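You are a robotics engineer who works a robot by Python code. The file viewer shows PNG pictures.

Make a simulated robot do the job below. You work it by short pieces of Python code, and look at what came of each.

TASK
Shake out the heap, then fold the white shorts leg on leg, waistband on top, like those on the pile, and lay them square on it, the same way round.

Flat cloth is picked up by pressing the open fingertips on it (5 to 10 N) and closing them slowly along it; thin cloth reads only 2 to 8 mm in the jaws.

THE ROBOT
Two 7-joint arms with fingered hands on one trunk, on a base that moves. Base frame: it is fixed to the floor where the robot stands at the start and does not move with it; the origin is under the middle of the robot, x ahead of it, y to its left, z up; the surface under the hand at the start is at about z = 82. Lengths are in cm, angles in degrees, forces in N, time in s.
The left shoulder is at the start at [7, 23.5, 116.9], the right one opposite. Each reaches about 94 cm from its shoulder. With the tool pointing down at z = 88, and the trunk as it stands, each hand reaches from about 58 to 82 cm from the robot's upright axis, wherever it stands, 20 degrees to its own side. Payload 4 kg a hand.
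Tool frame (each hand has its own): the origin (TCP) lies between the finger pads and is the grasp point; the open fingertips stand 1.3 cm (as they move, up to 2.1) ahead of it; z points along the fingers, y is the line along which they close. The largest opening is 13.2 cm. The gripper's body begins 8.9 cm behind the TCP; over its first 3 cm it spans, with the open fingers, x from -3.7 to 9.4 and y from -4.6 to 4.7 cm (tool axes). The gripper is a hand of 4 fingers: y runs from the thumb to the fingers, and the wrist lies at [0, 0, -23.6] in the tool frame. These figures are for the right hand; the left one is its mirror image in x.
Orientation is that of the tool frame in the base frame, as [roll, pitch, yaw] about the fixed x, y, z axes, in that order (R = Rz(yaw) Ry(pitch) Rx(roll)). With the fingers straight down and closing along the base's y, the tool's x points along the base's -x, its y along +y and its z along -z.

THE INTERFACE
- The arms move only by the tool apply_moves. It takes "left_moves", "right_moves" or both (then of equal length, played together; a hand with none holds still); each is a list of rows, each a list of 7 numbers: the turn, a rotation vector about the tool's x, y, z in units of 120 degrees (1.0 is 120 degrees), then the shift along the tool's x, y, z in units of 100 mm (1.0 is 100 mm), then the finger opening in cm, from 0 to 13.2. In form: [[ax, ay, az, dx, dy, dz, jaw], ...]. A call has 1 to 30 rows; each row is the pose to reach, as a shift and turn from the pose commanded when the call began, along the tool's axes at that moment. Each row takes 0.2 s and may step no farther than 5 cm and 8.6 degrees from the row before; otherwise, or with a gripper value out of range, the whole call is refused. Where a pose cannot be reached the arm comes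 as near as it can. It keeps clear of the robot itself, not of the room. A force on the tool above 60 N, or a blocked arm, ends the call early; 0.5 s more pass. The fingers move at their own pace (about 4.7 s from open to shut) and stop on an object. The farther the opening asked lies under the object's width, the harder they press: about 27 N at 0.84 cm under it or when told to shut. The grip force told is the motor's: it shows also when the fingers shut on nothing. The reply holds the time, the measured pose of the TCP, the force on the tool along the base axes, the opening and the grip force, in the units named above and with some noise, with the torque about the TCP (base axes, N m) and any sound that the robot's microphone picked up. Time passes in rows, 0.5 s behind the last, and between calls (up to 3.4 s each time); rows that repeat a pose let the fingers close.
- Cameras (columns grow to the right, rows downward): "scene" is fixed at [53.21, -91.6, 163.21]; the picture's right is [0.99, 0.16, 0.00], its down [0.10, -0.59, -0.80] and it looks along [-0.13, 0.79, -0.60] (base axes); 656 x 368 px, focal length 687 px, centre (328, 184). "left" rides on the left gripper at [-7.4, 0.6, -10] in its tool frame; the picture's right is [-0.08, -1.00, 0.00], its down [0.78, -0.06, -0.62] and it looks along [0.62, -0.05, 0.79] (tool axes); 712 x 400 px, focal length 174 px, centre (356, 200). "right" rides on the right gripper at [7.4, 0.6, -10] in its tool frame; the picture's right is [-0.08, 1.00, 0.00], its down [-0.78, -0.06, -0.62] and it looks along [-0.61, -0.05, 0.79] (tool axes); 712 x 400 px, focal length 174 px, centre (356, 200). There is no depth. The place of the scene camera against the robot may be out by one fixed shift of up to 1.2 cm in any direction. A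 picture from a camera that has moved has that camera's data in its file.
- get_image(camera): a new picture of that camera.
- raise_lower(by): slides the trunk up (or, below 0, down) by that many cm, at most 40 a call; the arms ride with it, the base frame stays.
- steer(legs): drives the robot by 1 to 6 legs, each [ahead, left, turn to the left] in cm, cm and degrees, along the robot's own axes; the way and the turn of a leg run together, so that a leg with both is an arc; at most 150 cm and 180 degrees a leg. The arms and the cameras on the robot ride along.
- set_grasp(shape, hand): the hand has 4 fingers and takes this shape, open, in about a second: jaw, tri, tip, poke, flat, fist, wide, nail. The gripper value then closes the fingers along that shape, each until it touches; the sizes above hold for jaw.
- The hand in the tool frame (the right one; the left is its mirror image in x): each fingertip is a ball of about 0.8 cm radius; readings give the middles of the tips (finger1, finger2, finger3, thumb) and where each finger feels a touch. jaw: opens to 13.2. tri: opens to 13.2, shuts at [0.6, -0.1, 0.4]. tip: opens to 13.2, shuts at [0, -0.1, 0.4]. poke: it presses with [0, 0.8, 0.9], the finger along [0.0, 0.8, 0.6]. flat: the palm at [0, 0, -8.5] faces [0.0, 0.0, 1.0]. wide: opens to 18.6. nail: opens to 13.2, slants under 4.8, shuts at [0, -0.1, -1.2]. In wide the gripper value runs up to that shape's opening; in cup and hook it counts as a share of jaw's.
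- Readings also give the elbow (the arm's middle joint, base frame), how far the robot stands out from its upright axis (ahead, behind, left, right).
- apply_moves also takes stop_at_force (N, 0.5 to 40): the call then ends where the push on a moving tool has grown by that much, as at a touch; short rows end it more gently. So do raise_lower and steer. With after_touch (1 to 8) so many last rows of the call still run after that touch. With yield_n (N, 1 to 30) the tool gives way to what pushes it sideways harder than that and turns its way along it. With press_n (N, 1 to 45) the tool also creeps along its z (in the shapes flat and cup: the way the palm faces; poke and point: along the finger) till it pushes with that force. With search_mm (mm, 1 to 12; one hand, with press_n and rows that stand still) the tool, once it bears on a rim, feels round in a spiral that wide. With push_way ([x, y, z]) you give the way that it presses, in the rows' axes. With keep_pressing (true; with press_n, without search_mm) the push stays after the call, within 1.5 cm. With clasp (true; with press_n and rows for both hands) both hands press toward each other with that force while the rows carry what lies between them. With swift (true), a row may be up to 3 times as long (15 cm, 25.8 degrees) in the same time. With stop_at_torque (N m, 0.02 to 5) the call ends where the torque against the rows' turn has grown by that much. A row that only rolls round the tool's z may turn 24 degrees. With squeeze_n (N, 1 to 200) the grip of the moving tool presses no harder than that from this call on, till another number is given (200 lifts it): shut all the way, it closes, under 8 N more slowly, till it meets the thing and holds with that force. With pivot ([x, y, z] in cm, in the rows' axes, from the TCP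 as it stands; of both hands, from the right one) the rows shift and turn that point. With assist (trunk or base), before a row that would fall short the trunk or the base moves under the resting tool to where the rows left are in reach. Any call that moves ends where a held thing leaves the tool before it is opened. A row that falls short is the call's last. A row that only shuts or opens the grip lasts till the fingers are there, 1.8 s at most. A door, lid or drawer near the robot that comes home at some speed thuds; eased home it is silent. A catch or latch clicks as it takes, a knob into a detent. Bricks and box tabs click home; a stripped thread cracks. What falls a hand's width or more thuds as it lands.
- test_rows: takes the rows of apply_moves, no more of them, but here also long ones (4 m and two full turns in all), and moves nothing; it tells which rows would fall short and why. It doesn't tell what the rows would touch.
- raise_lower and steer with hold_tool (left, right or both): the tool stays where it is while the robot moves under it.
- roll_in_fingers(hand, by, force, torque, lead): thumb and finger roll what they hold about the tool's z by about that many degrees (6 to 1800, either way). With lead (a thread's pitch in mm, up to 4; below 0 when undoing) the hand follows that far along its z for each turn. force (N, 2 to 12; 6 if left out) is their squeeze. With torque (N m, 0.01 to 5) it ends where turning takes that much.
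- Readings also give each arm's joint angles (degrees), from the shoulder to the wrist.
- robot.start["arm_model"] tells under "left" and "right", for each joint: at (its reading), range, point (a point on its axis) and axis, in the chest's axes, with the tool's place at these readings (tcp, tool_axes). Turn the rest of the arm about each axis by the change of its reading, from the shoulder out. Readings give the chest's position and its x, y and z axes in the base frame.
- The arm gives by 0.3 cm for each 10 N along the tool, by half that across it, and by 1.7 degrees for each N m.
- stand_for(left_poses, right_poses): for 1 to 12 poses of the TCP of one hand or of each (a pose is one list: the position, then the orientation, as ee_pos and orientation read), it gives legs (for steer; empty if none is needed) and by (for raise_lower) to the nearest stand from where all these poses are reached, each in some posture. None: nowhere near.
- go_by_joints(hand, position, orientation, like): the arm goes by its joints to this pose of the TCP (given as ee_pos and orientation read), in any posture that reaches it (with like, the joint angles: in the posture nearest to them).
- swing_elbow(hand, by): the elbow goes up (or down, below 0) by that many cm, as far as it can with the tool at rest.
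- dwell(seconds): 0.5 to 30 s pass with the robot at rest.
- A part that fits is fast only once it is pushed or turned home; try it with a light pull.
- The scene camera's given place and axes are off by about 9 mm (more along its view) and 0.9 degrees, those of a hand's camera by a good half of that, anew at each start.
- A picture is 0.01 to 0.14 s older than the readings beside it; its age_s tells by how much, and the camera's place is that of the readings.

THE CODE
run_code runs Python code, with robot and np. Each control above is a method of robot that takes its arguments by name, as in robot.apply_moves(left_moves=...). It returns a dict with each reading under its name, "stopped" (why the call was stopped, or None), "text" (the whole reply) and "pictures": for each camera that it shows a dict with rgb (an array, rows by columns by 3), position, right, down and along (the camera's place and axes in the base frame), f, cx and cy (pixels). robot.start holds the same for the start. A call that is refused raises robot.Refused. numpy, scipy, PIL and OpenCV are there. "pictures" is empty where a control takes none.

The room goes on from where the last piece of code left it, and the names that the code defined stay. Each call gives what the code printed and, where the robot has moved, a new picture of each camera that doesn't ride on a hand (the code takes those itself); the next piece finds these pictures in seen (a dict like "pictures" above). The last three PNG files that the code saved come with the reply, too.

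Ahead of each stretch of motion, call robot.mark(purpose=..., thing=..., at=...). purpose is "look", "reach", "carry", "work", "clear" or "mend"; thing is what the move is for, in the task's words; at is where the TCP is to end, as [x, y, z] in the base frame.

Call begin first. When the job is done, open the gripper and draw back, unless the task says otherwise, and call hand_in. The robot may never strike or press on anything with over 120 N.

Request:
begin()

```text
The code runs in /workdir/runs/start0.
time_s: 0.0
left_ee_pos: [40.45, 6.42, 111.94]
left_orientation: [179.6, -0.2, 179.9]
left_force: [0.0, 0.0, 0.0]
left_wrist_torque: [0.0, 0.0, 0.0]
left_gripper_width: 13.18
left_finger_force: 0.1
left_shape: jaw
left_fingertips: [[-2.4, 7.48, 0.53], [0.05, 7.37, 0.45], [2.26, 7.44, 0.61], [0.02, -7.59, 0.38]]
left_joint angles: [147.3, 21.0, -109.4, 113.7, -70.8, 49.7, -88.2]
left_elbow: [26.0, 33.21, 144.5]
right_ee_pos: [47.2, -30.48, 113.35]
right_orientation: [-179.9, 0.1, -179.8]
right_force: [0.0, 0.0, 0.0]
right_wrist_torque: [0.0, 0.0, 0.0]
right_gripper_width: 13.18
right_finger_force: 0.1
right_shape: jaw
right_fingertips: [[2.33, 7.4, 0.48], [-0.01, 7.4, 0.48], [-2.33, 7.39, 0.55], [0.12, -7.54, 0.39]]
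right_joint angles: [-20.7, 143.3, 39.0, 104.3, -80.4, 47.9, 46.9]
right_elbow: [19.59, -42.7, 143.21]
trunk travel left (down, up): [-64.8, 29.2]
robot x, y, heading: [0.34, 0.14, -0.1]
stands out: [53.0, 29.0, 40.0, 51.0]
chest position: [0.31, -0.07, 116.87]
chest axes: [[1.0, 0.0, -0.0028], [0.0, 1.0, 0.0007], [0.0028, -0.0007, 1.0]]
at 0 s; pictures: scene
```

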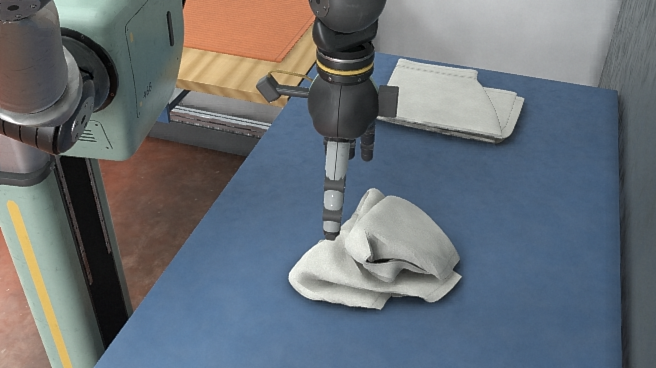

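```python
from PIL import Image
import numpy as np
print(robot.start.keys())
print(robot.start['arm_model'])
def save(p,name,scale=2):
    im=Image.fromarray(np.asarray(p['rgb']).astype(np.uint8))
    im=im.resize((im.width*scale,im.height*scale),Image.LANCZOS); im.save(name)
P={}
for c in ['scene','left','right']:
    r=robot.get_image(camera=c)
    p=r['pictures'][c]; P[c]=p
    print(c,{k:v for k,v in p.items() if k!='rgb'})
    save(p,c+'.png')
```

```text
dict_keys(['stopped', 'text', 'time_s', 'left_ee_pos', 'left_orientation', 'left_force', 'left_wrist_torque', 'left_gripper_width', 'left_finger_force', 'left_shape', 'left_fingertips', 'left_joint angles', 'left_elbow', 'right_ee_pos', 'right_orientation', 'right_force', 'right_wrist_torque', 'right_gripper_width', 'right_finger_force', 'right_shape', 'right_fingertips', 'right_joint angles', 'right_elbow', 'trunk travel left (down, up)', 'robot x, y, heading', 'stands out', 'chest position', 'chest axes', 'pictures', 'arm_model'])
{'left': {'at': [147.32, 21.02, -109.38, 113.68, -70.76, 49.71, -88.24], 'range': [[-66.0, 170.0], [-23.0, 147.0], [-147.0, 147.0], [2.0, 144.0], [-84.0, 84.0], [-115.0, 115.0], [-172.0, 172.0]], 'point': [[6.67, 16.31, 0.04], [6.67, 23.63, 0.03], [11.9, 27.38, 8.23], [25.55, 33.35, 27.7], [33.77, 6.64, 24.01], [39.76, 6.47, 18.94], [39.78, 6.5, 13.44]], 'axis': [[0.0, -1.0, 0.0007], [-0.8432, 0.0004, 0.5376], [-0.5018, -0.3593, -0.7868], [0.7315, 0.3093, -0.6077], [-0.645, 0.0245, -0.7638], [0.032, 0.9995, 0.0051], [-0.0019, -0.005, 1.0]], 'slides': [False, False, False, False, False, False, False], 'tcp': [39.81, 6.59, -4.69], 'tool_axes': [[-1.0, 0.0013, -0.0019], [0.0013, 1.0, 0.005], [0.0019, 0.005, -1.0]]}, 'right': {'at': [-20.75, 143.26, 39.0, 104.3, -80.37, 47.86, 46.85], 'range':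 [[-66.0, 170.0], [-23.0, 147.0], [-147.0, 147.0], [2.0, 144.0], [-84.0, 84.0], [-115.0, 115.0], [-172.0, 172.0]], 'point': [[6.67, -16.14, 0.06], [6.67, -23.47, 0.06], [9.6, -29.7, 7.89], [19.15, -42.64, 26.38], [42.07, -26.24, 25.68], [46.37, -30.23, 20.46], [46.41, -30.25, 14.96]], 'axis': [[0.0, -1.0, 0.0007], [-0.9362, 0.0003, 0.3516], [0.2817, -0.5977, 0.7506], [-0.4257, 0.6232, 0.656], [0.4854, -0.4546, 0.7468], [0.6817, 0.7316, 0.0023], [0.0074, -0.0038, -1.0]], 'slides': [False, False, False, False, False, False, False], 'tcp': [46.54, -30.32, -3.18], 'tool_axes': [[-1.0, -0.003, -0.0074], [-0.003, 1.0, -0.0038], [0.0074, -0.0038, -1.0]]}}
scene {'position': array([ 53.21, -91.6 , 163.21]), 'right': array([0.9865, 0.1637, 0.    ]), 'down': array([ 0.0977, -0.5889, -0.8023]), 'along': array([-0.1313,  0.7915, -0.5969]), 'f': 686.7, 'cx': 328.0, 'cy': 184.0, 'age_s': 0.013}
left {'position': array([ 48.  ,   6.99, 121.77]), 'right': array([ 0.0764, -0.9971, -0.0066]), 'down': array([-0.7837, -0.0641,  0.6179]), 'along': array([-0.6165, -0.0421, -0.7863]), 'f': 174.1, 'cx': 356.0, 'cy': 200.0, 'age_s': 0.031}
right {'position': array([ 39.94, -29.88, 123.35]), 'right': array([ 0.0743,  0.9972, -0.002 ]), 'down': array([ 0.7829, -0.0571,  0.6196]), 'along': array([ 0.6178, -0.0477, -0.785 ]), 'f': 174.1, 'cx': 356.0, 'cy': 200.0, 'age_s': 0.015}
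at 0 s; pictures: scene.png, left.png, right.png
```

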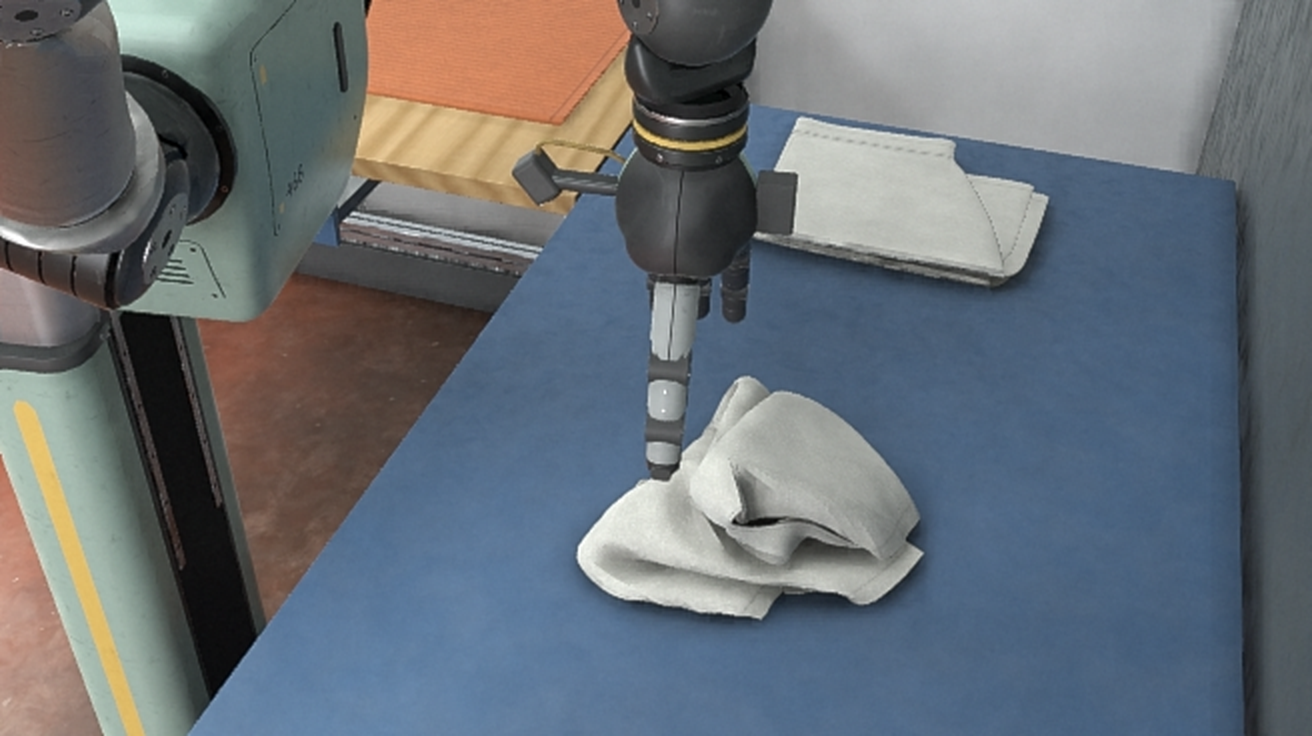

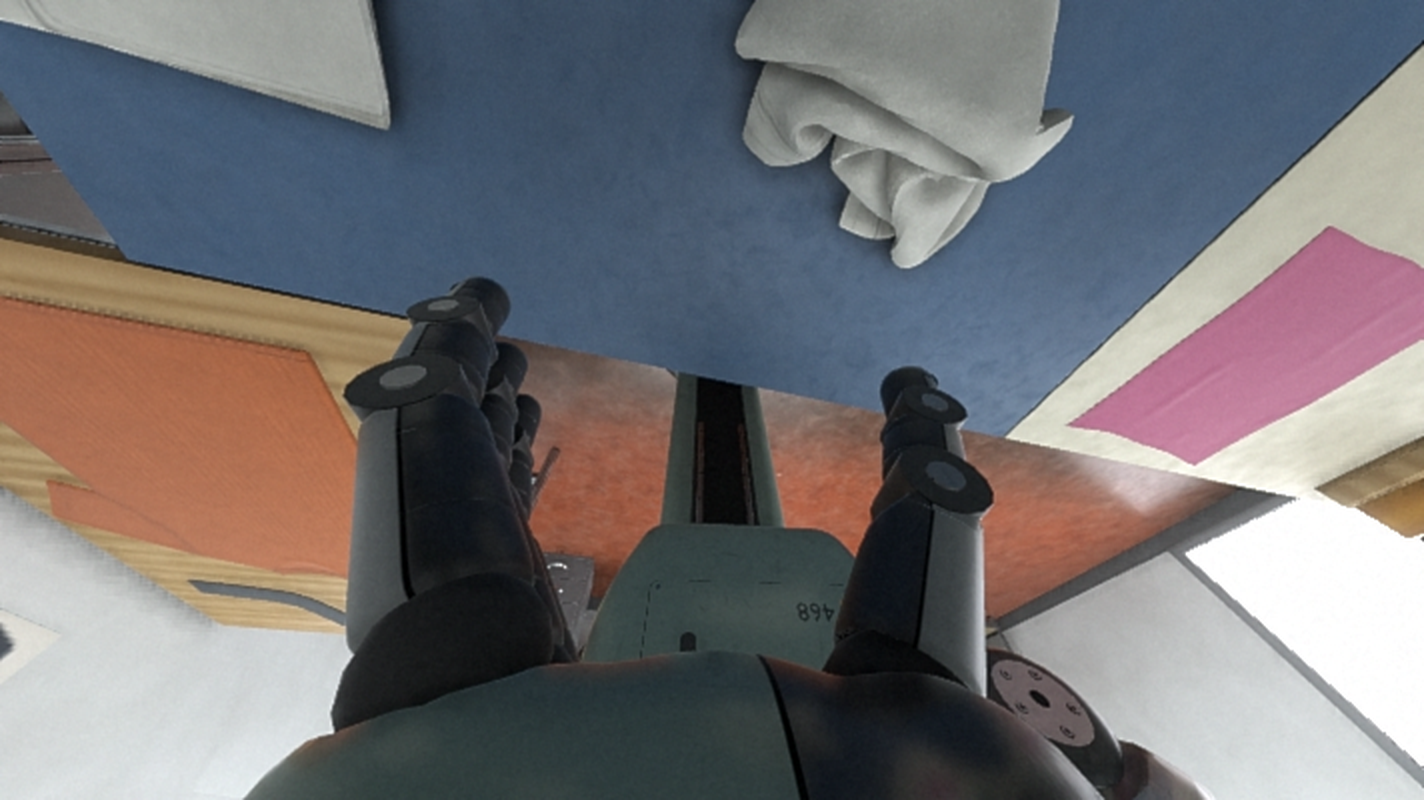

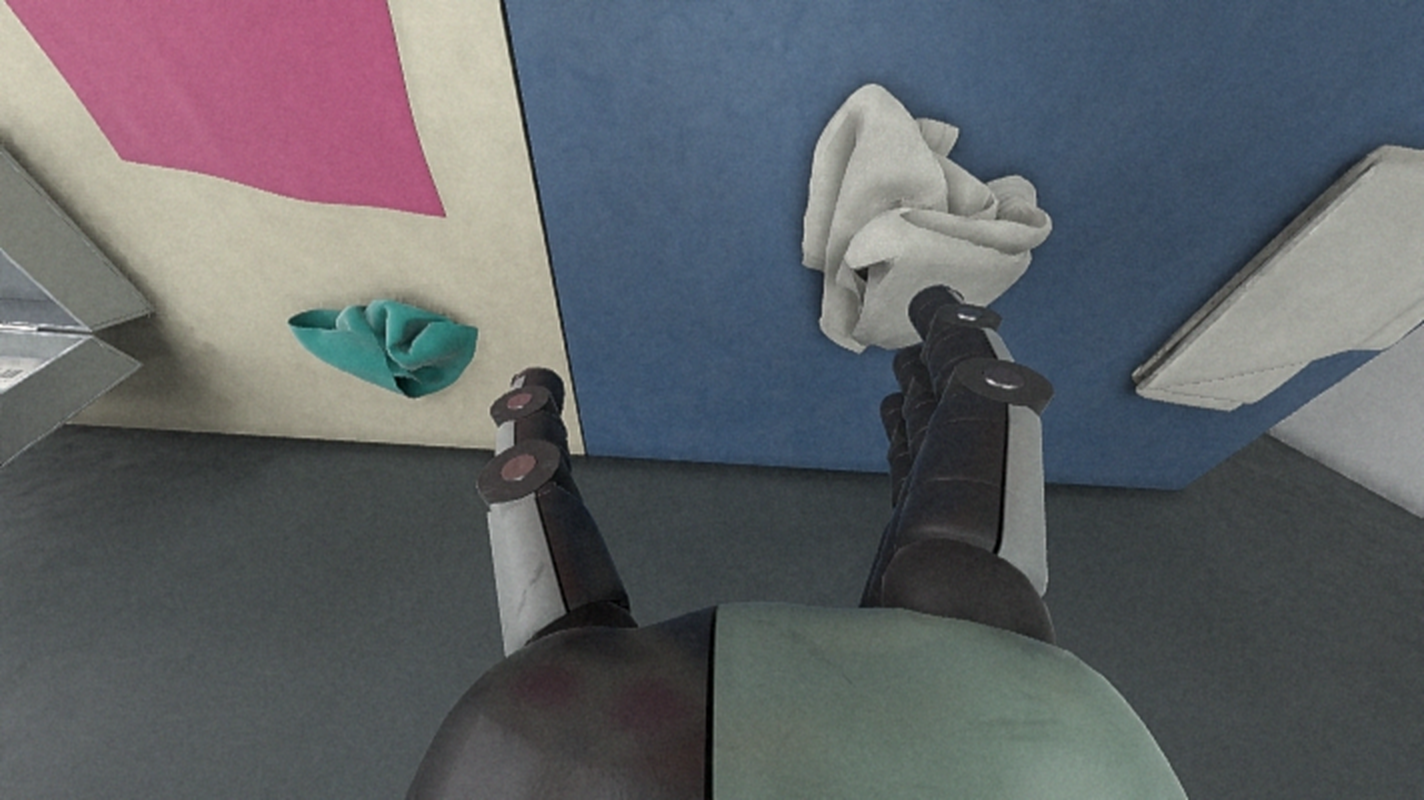

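```python
import cv2
from scipy.spatial.transform import Rotation as Rot
def ray(p,u,v):
    d=np.array(p['along'])+np.array(p['right'])*(u-p['cx'])/p['f']+np.array(p['down'])*(v-p['cy'])/p['f']
    return np.array(p['position']),d
def bp(p,u,v,z=82):
    o,d=ray(p,u,v); return o+d*(z-o[2])/d[2]
def proj(p,X):
    X=np.asarray(X,float)-np.array(p['position'])
    a=X@np.array(p['along'])
    return np.stack([p['cx']+p['f']*(X@np.array(p['right']))/a,p['cy']+p['f']*(X@np.array(p['down']))/a],-1),a
def tri(lst):
    A=np.zeros((3,3));b=np.zeros(3)
    for p,u,v in lst:
        o,d=ray(p,u,v);d=d/np.linalg.norm(d);M=np.eye(3)-np.outer(d,d);A+=M;b+=M@o
    X=np.linalg.solve(A,b)
    res=[]
    for p,u,v in lst:
        o,d=ray(p,u,v);d=d/np.linalg.norm(d);res.append(np.linalg.norm(np.cross(X-o,d)))
    return X,np.round(res,2)
def top(p,name=None,z=82,xr=(10,100),yr=(-55,80),s=9,grid=10):
    # image: x up, y left
    xs=np.arange(xr[1],xr[0],-1/s);ys=np.arange(yr[1],yr[0],-1/s)
    Y,X=np.meshgrid(ys,xs)
    uv,a=proj(p,np.stack([X,Y,np.full_like(X,z)],-1))
    uv[a<=0]=-10
    im=cv2.remap(np.asarray(p['rgb']).astype(np.uint8),(uv[...,0]-0.5).astype(np.float32),(uv[...,1]-0.5).astype(np.float32),cv2.INTER_CUBIC)
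    if grid:
        ov=im.copy()
        for x in range(int(np.ceil(xr[0]/grid)*grid),xr[1]+1,grid):
            r=int((xr[1]-x)*s);cv2.line(ov,(0,r),(im.shape[1],r),(255,255,0),1);cv2.putText(im,str(x),(2,r-2),0,0.45,(255,255,0),1);cv2.putText(ov,str(x),(2,r-2),0,0.45,(255,255,0),1)
        for y in range(int(np.ceil(yr[0]/grid)*grid),yr[1]+1,grid):
            c=int((yr[1]-y)*s);cv2.line(ov,(c,0),(c,im.shape[0]),(255,255,0),1);cv2.putText(im,str(y),(c+2,12),0,0.45,(255,255,0),1);cv2.putText(ov,str(y),(c+2,12),0,0.45,(255,255,0),1)
        im=cv2.addWeighted(ov,0.3,im,0.7,0)
    if name: Image.fromarray(im).save(name)
    return im
def crop(p,name,box,scale=6):
    im=Image.fromarray(np.asarray(p['rgb']).astype(np.uint8)).crop(box)
    im=im.resize((im.width*scale,im.height*scale),Image.BICUBIC); im.save(name)
for c in P: top(P[c],'top_'+c+'.png')
```

```text
at 0 s; pictures: top_scene.png, top_left.png, top_right.png
```

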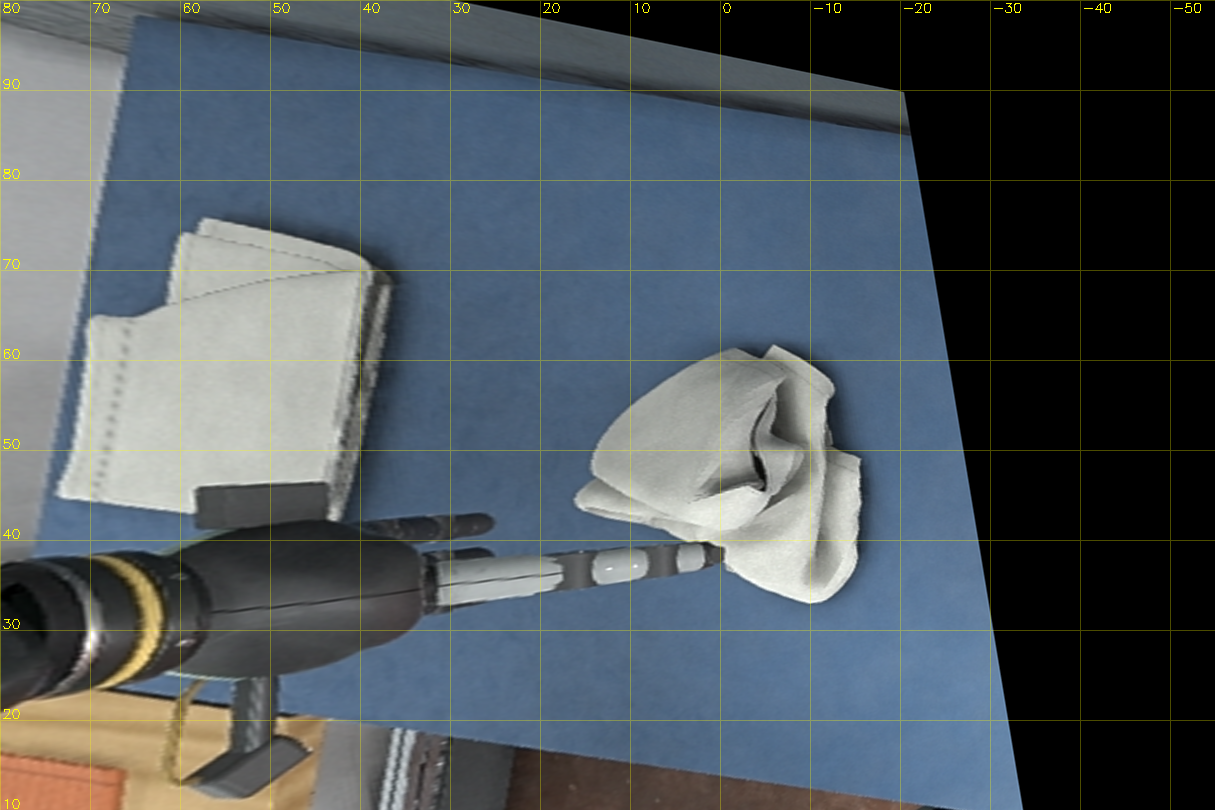

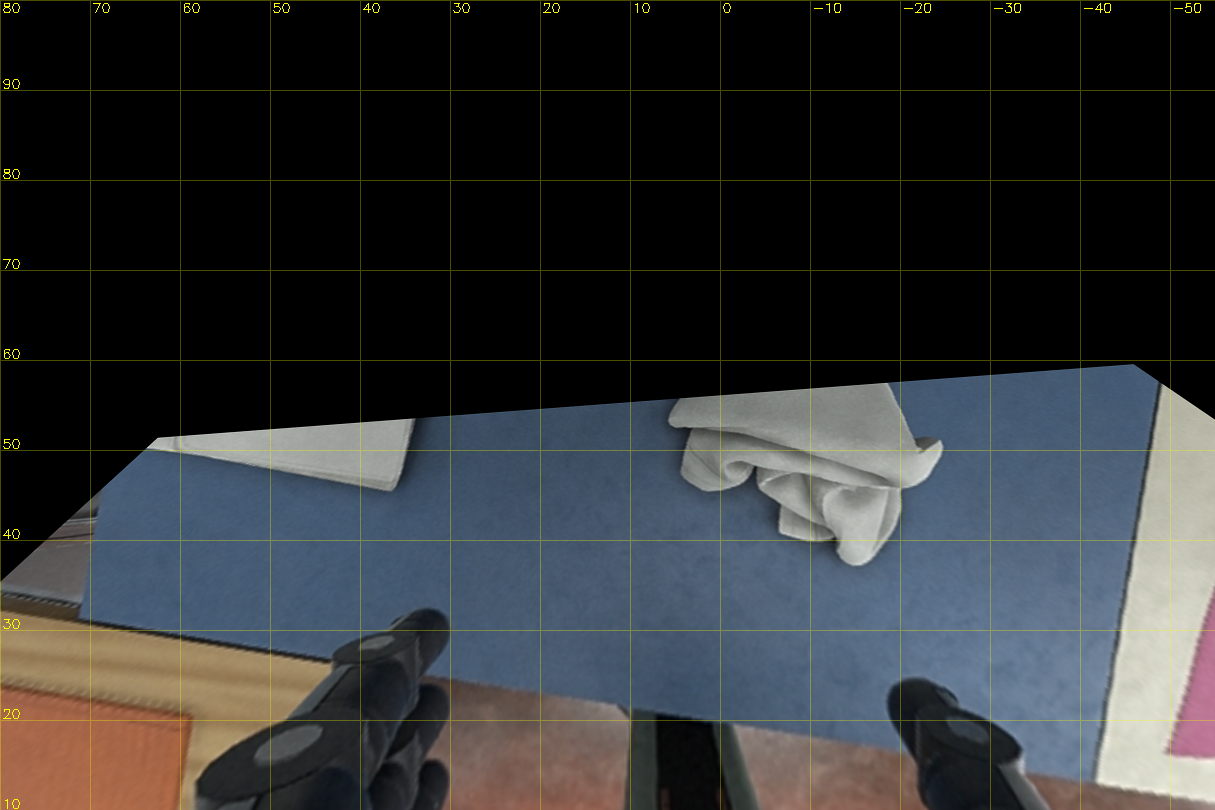

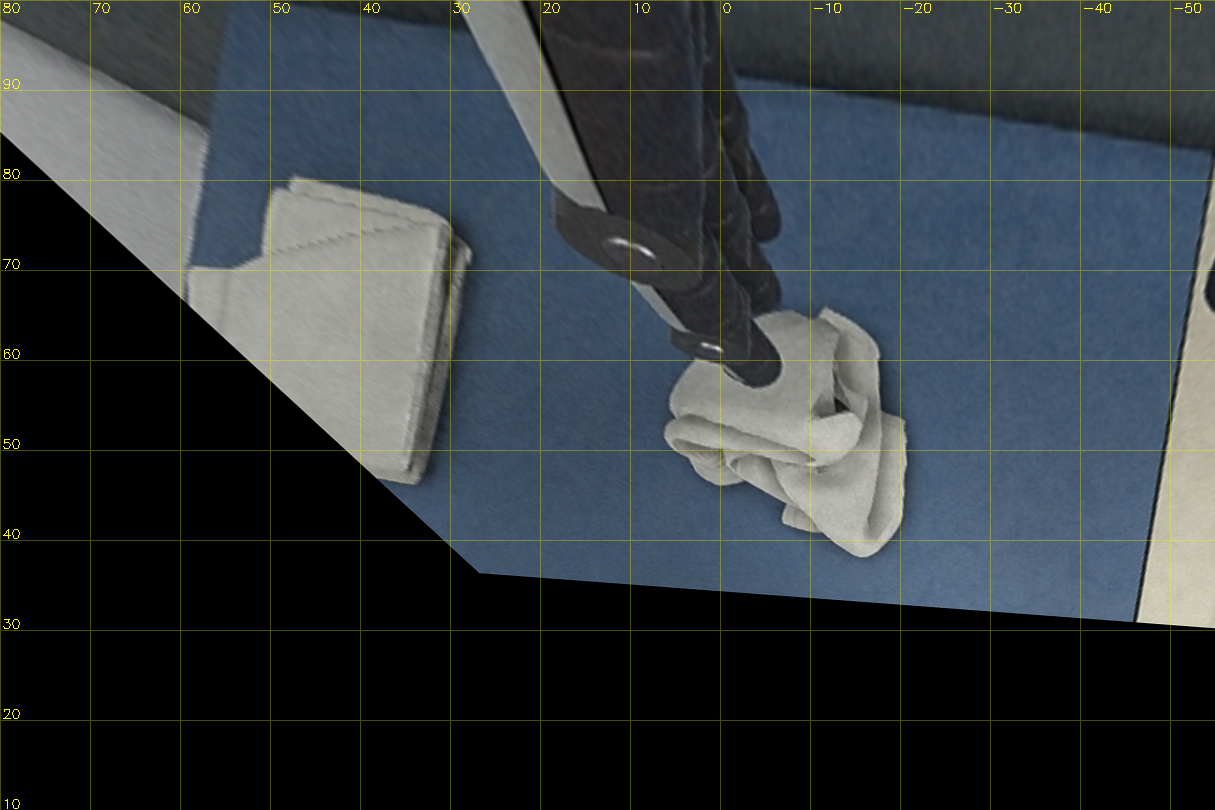

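```python
S,L,R=P['scene'],P['left'],P['right']
def Rm(o): return Rot.from_euler('xyz',o,degrees=True).as_matrix()
def tips(r,h): return np.array(r[h+'_ee_pos'])+np.array(r[h+'_fingertips'])@Rm(r[h+'_orientation']).T
for h in ['left','right']:
    print(h,tips(robot.start,h).round(1),proj(S,tips(robot.start,h))[0].round(1), proj(P[h],tips(robot.start,h))[0].round(1))
crop(S,'a.png',(270,130,480,330),6)
crop(R,'b.png',(380,20,560,200),6)
crop(L,'c.png',(350,0,560,150),6)
```

```text
left [[ 42.9  13.9 111.5]
 [ 40.4  13.8 111.5]
 [ 38.2  13.9 111.4]
 [ 40.4  -1.2 111.5]] [[369.9  55.8]
 [355.4  54.5]
 [342.5  54.2]
 [342.4  98.1]] [[241.7 155.8]
 [253.9 188.7]
 [261.7 210.3]
 [457.4 201.7]]
right [[ 44.8 -23.1 112.9]
 [ 47.2 -23.1 112.9]
 [ 49.5 -23.1 112.8]
 [ 47.1 -38.  113. ]] [[351.8 177.9]
 [370.6 179.6]
 [389.2 181.9]
 [353.8 260.5]] [[469.8 151.5]
 [459.1 182.9]
 [450.2 207. ]
 [254.4 195.2]]
at 0 s; pictures: a.png, b.png, c.png
```

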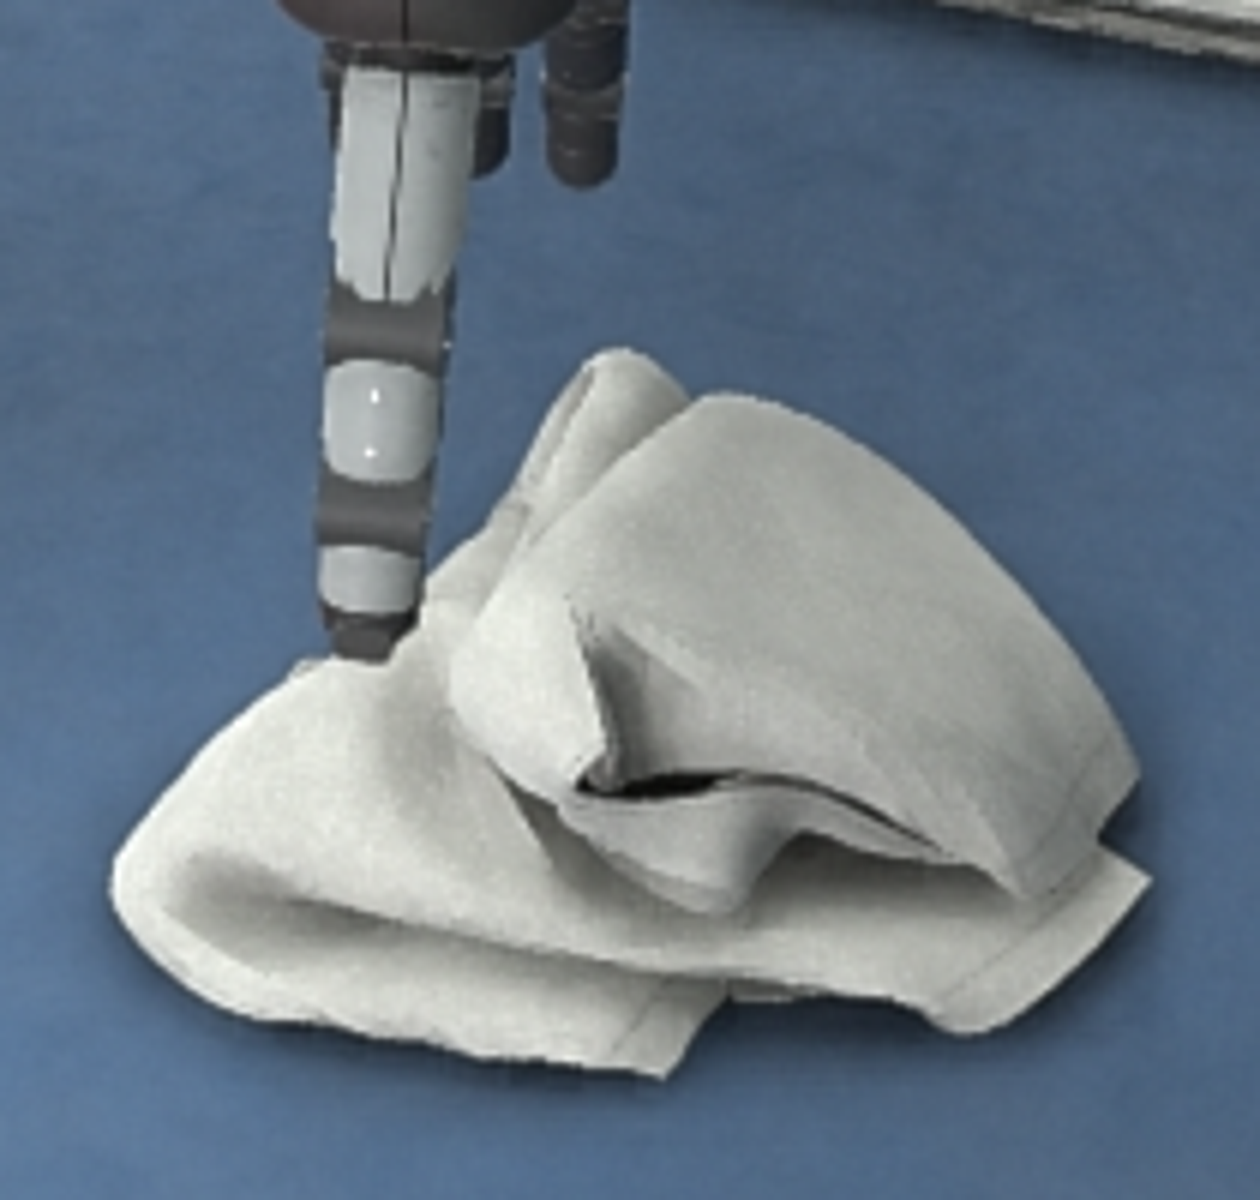

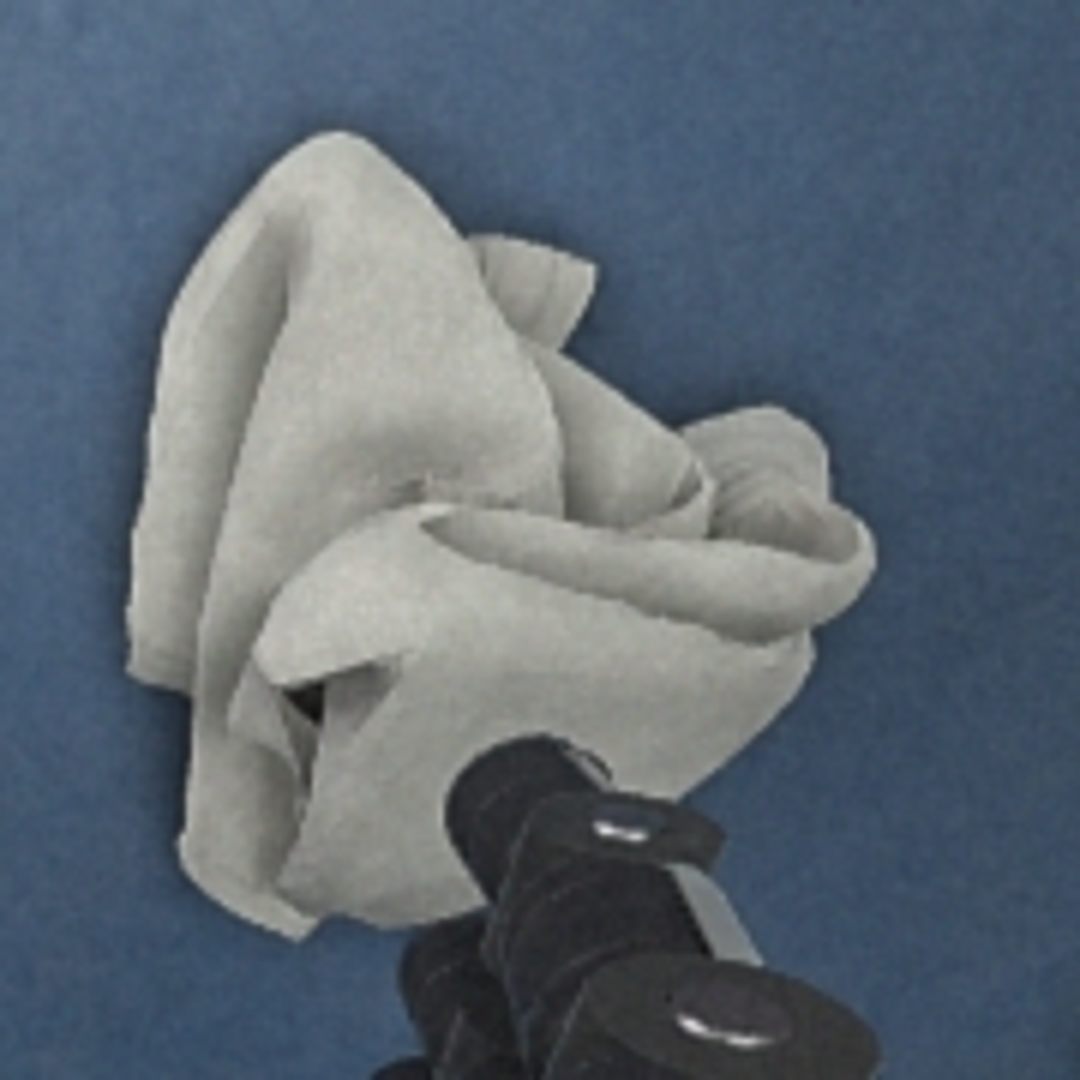

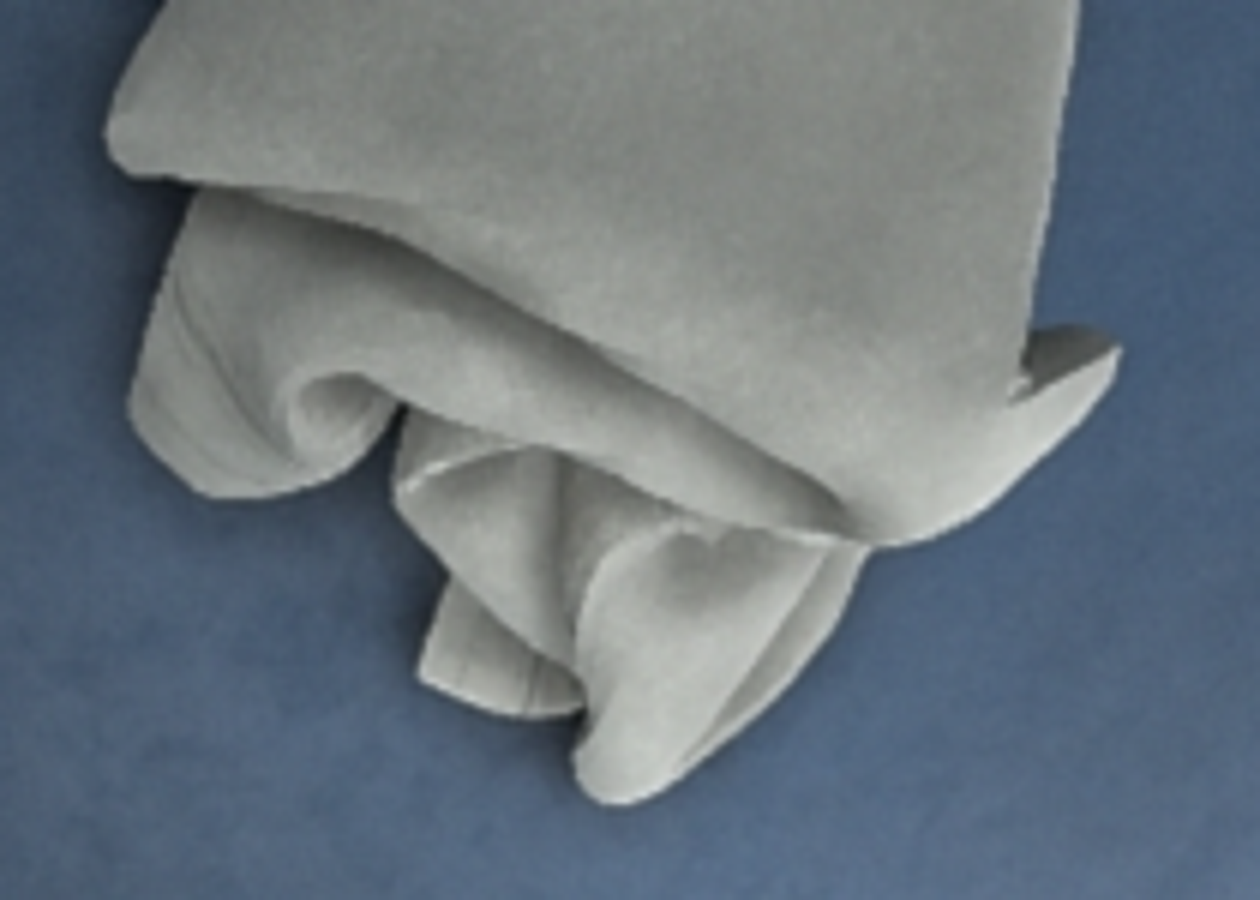

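```python
crop(S,'a.png',(360,40,540,160),8)
crop(R,'b.png',(552,55,712,255),6)
crop(L,'c.png',(0,0,220,150),6)
```

```text
at 0 s; pictures: a.png, b.png, c.png
```

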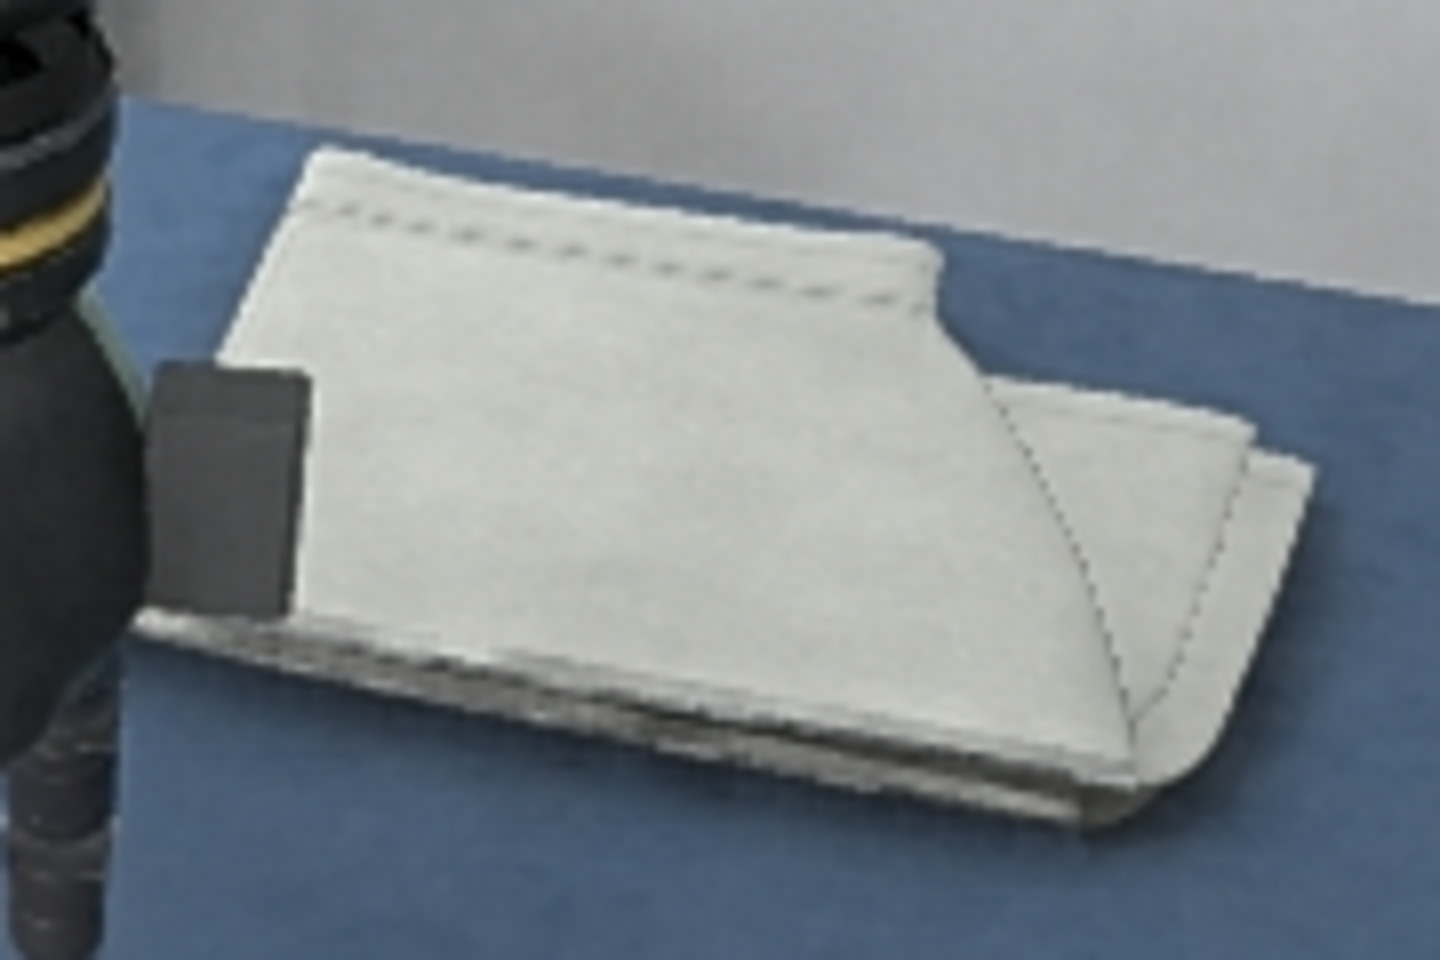

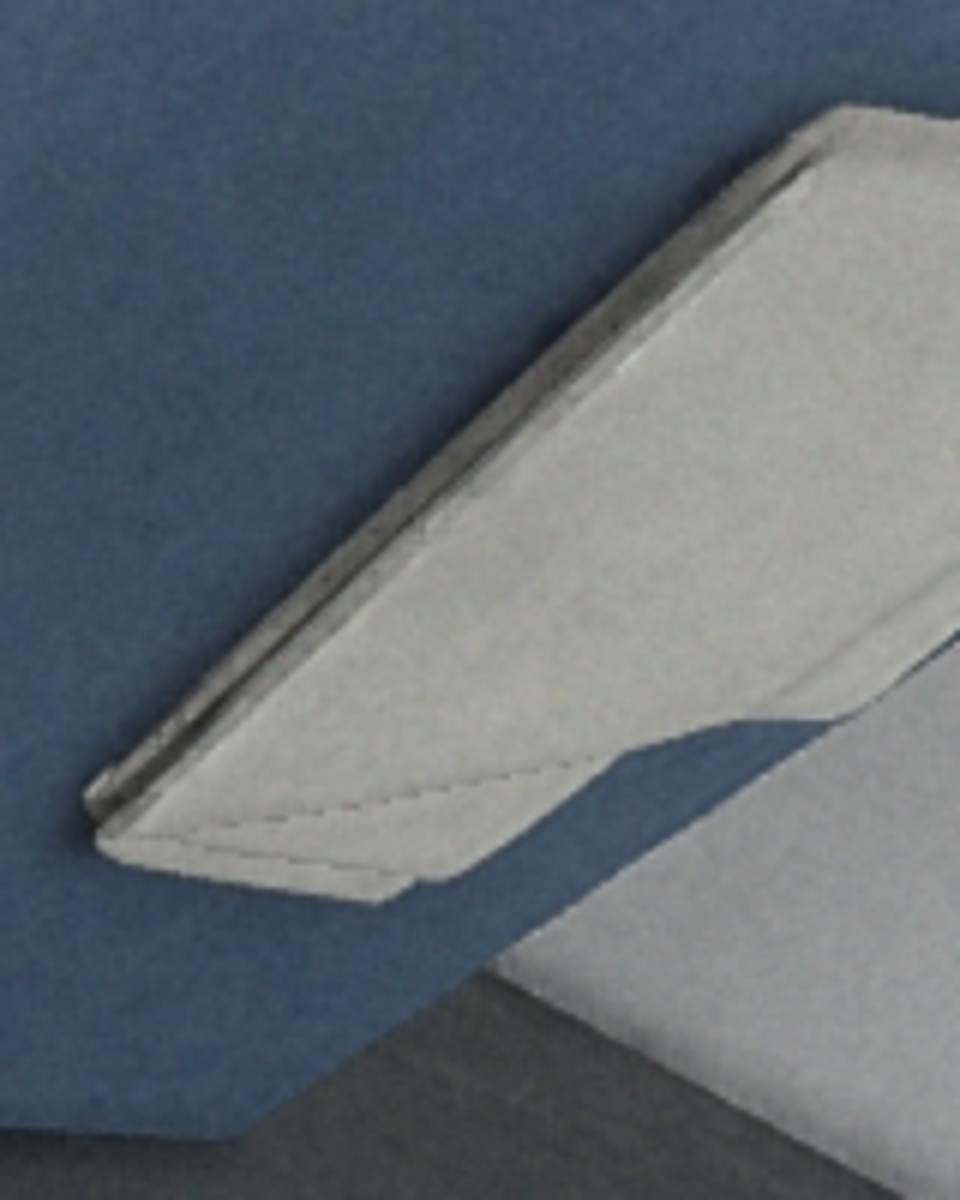

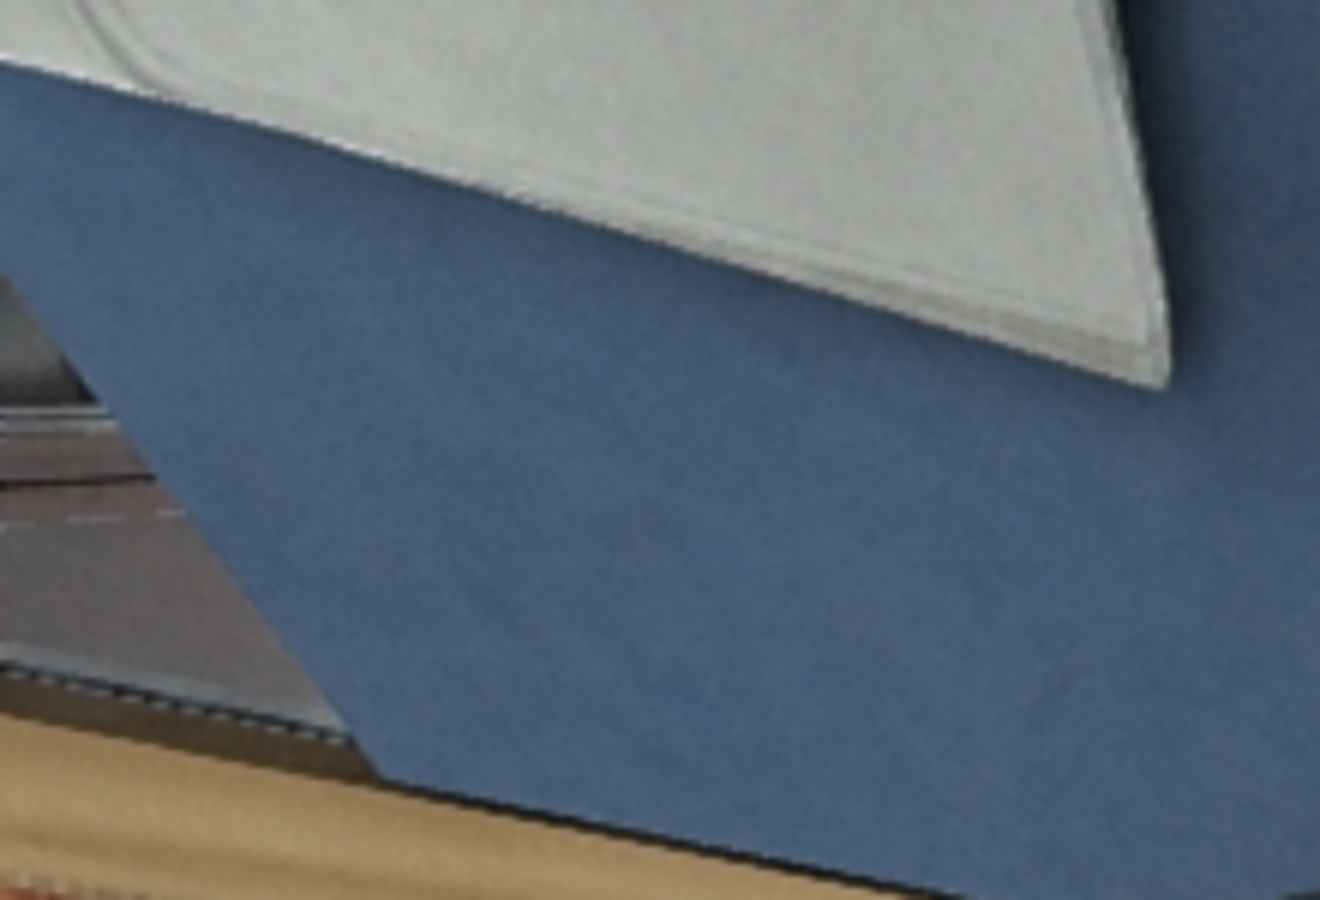

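```python
from scipy.optimize import least_squares
def adj(p,x):
    q=dict(p); Rr=Rot.from_rotvec(np.radians(x[:3])).as_matrix()
    for k in ['right','down','along']: q[k]=Rr@np.array(p[k])
    q['position']=np.array(p['position'])+x[3:6]; return q
def adj_local(p,x):
    # correction in camera axes
    A=np.stack([p['right'],p['down'],p['along']],1)
    return adj(p,np.r_[A@x[:3],A@x[3:6]])
obs=[ # dict cam->uv, z prior
 ({'scene':(380.8,309.7),'right':(401.3,132)},(82.5,0.7)),
 ({'scene':(462,276.7),'right':(430.3,176.8)},(82.7,1)),
 ({'right':(479.7,64.2),'left':(419.7,113)},(82.7,1)),
 ({'scene':(365.3,261.7),'right':(422.2,129.2),'left':(537,57.8)},None),
 ({'scene':(618,90),'right':(591.3,244.8)},(82,0.2)),
 ({'scene':(360+1318/8,40+466/8),'right':(552+378/6,55+905/6)},None),
 ({'scene':(360+1257/8,40+428/8),'right':(552+445/6,55+882/6)},None),
 ({'scene':(360+985/8,40+375/8),'right':(552+628/6,55+752/6)},None),
 ({'scene':(360+940/8,40+248/8),'right':(552+845/6,55+720/6)},None),
 ({'scene':(360+1085/8,40+828/8),'right':(552+82/6,55+795/6)},(82.2,0.5)),
 ({'scene':(360+130/8,40+632/8),'right':(552+842/6,55+105/6),'left':(1166/6,390/6)},(82.3,0.7)),
 ({'scene':(360+287/8,40+208/8),'left':(160/6,95/6)},None),
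 ({'scene':(270+570/6,130+597/6),'right':(380+415/6,20+652/6),'left':(350+1015/6,392/6)},None),
]
tp=tips(robot.start,'right')
known=[('scene',tp[3],(330.3,234.5)),('scene',tp[2],(367,155.5)),('scene',tp[1],(349.5,153.8))]
X0=np.array([tri([(P[c],*uv) for c,uv in o.items()])[0] for o,_ in obs])
def res(x):
    cams={'scene':adj_local(S,x[:6]),'left':adj_local(L,x[6:12]),'right':adj_local(R,x[12:18])}
    Xs=x[19:].reshape(-1,3);r=[]
    for (o,zp),X in zip(obs,Xs):
        for c,uv in o.items(): r+=list((proj(cams[c],X)[0]-uv)/(1.0 if c=='scene' else 0.7))
        if zp: r.append((X[2]-zp[0]-x[18])/zp[1])
    for c,X,uv in known: r+=list((proj(cams[c],X)[0]-uv)/3)
    r+=list(x[:3]/1.2)+list(x[3:6]/1.3)+list(x[6:9]/0.5)+list(x[9:12]/0.5)+list(x[12:15]/0.5)+list(x[15:18]/0.5)+[x[18]/0.7]
    return np.array(r)
sol=least_squares(res,np.r_[np.zeros(19),X0.ravel()])
x=sol.x;print(x[:19].round(2));print(x[19:].reshape(-1,3).round(1));print(sol.fun.round(1))
CAL={'scene':x[:6].copy(),'left':x[6:12].copy(),'right':x[12:18].copy()}
def cal(p,c): return adj_local(p,CAL[c])
for c in P: top(cal(P[c],c),'top_'+c+'.png')
```

```text
[-0.84  0.45  0.38  2.12  1.78 -0.56  0.08  0.06  0.47  0.4  -0.11  0.81
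  0.03  0.12  0.27  0.18 -0.45 -0.93  0.1 ]
[[ 52.5 -20.   82.2]
 [ 64.8 -11.3  82.6]
 [ 40.9  -6.7  82.9]
 [ 49.9 -18.1  90.3]
 [100.8  56.4  82.1]
 [ 78.3  44.8  84.4]
 [ 76.7  46.2  84.7]
 [ 69.2  47.1  85.1]
 [ 68.1  54.4  85.2]
 [ 71.7  28.4  82.5]
 [ 45.5  34.8  82.5]
 [ 49.6  52.6  86.3]
 [ 49.  -14.2  92.9]]
[ 0.  -0.2 -0.2 -0.  -0.6  0.3 -0.4 -0.4 -0.5 -0.2  0.2 -1.   0.4 -1.2
  0.1  1.8 -0.6 -0.9  1.7 -0.6  1.7 -0.  -0.4 -0.2 -0.2 -0.   0.   0.4
  0.2  0.1  0.   0.2  0.1  0.1  0.   0.8  0.3  0.3  0.1  0.4  0.1  0.1
  0.2  0.7  0.4  0.   0.5 -3.8 -1.4 -0.6  0.3 -0.4 -0.8  0.1  2.2 -0.7
  0.1  0.5 -0.4  1.1  1.1 -1.1  0.5 -0.7 -0.5 -0.4 -0.3  0.6 -0.6  0.5
 -0.7  0.4  0.3  1.6  1.4 -0.4  0.2  0.1  0.9  0.8 -0.2  1.6  0.1  0.2
  0.5  0.4 -0.9 -1.9  0.1]
at 0 s; pictures: top_scene.png, top_left.png, top_right.png
```

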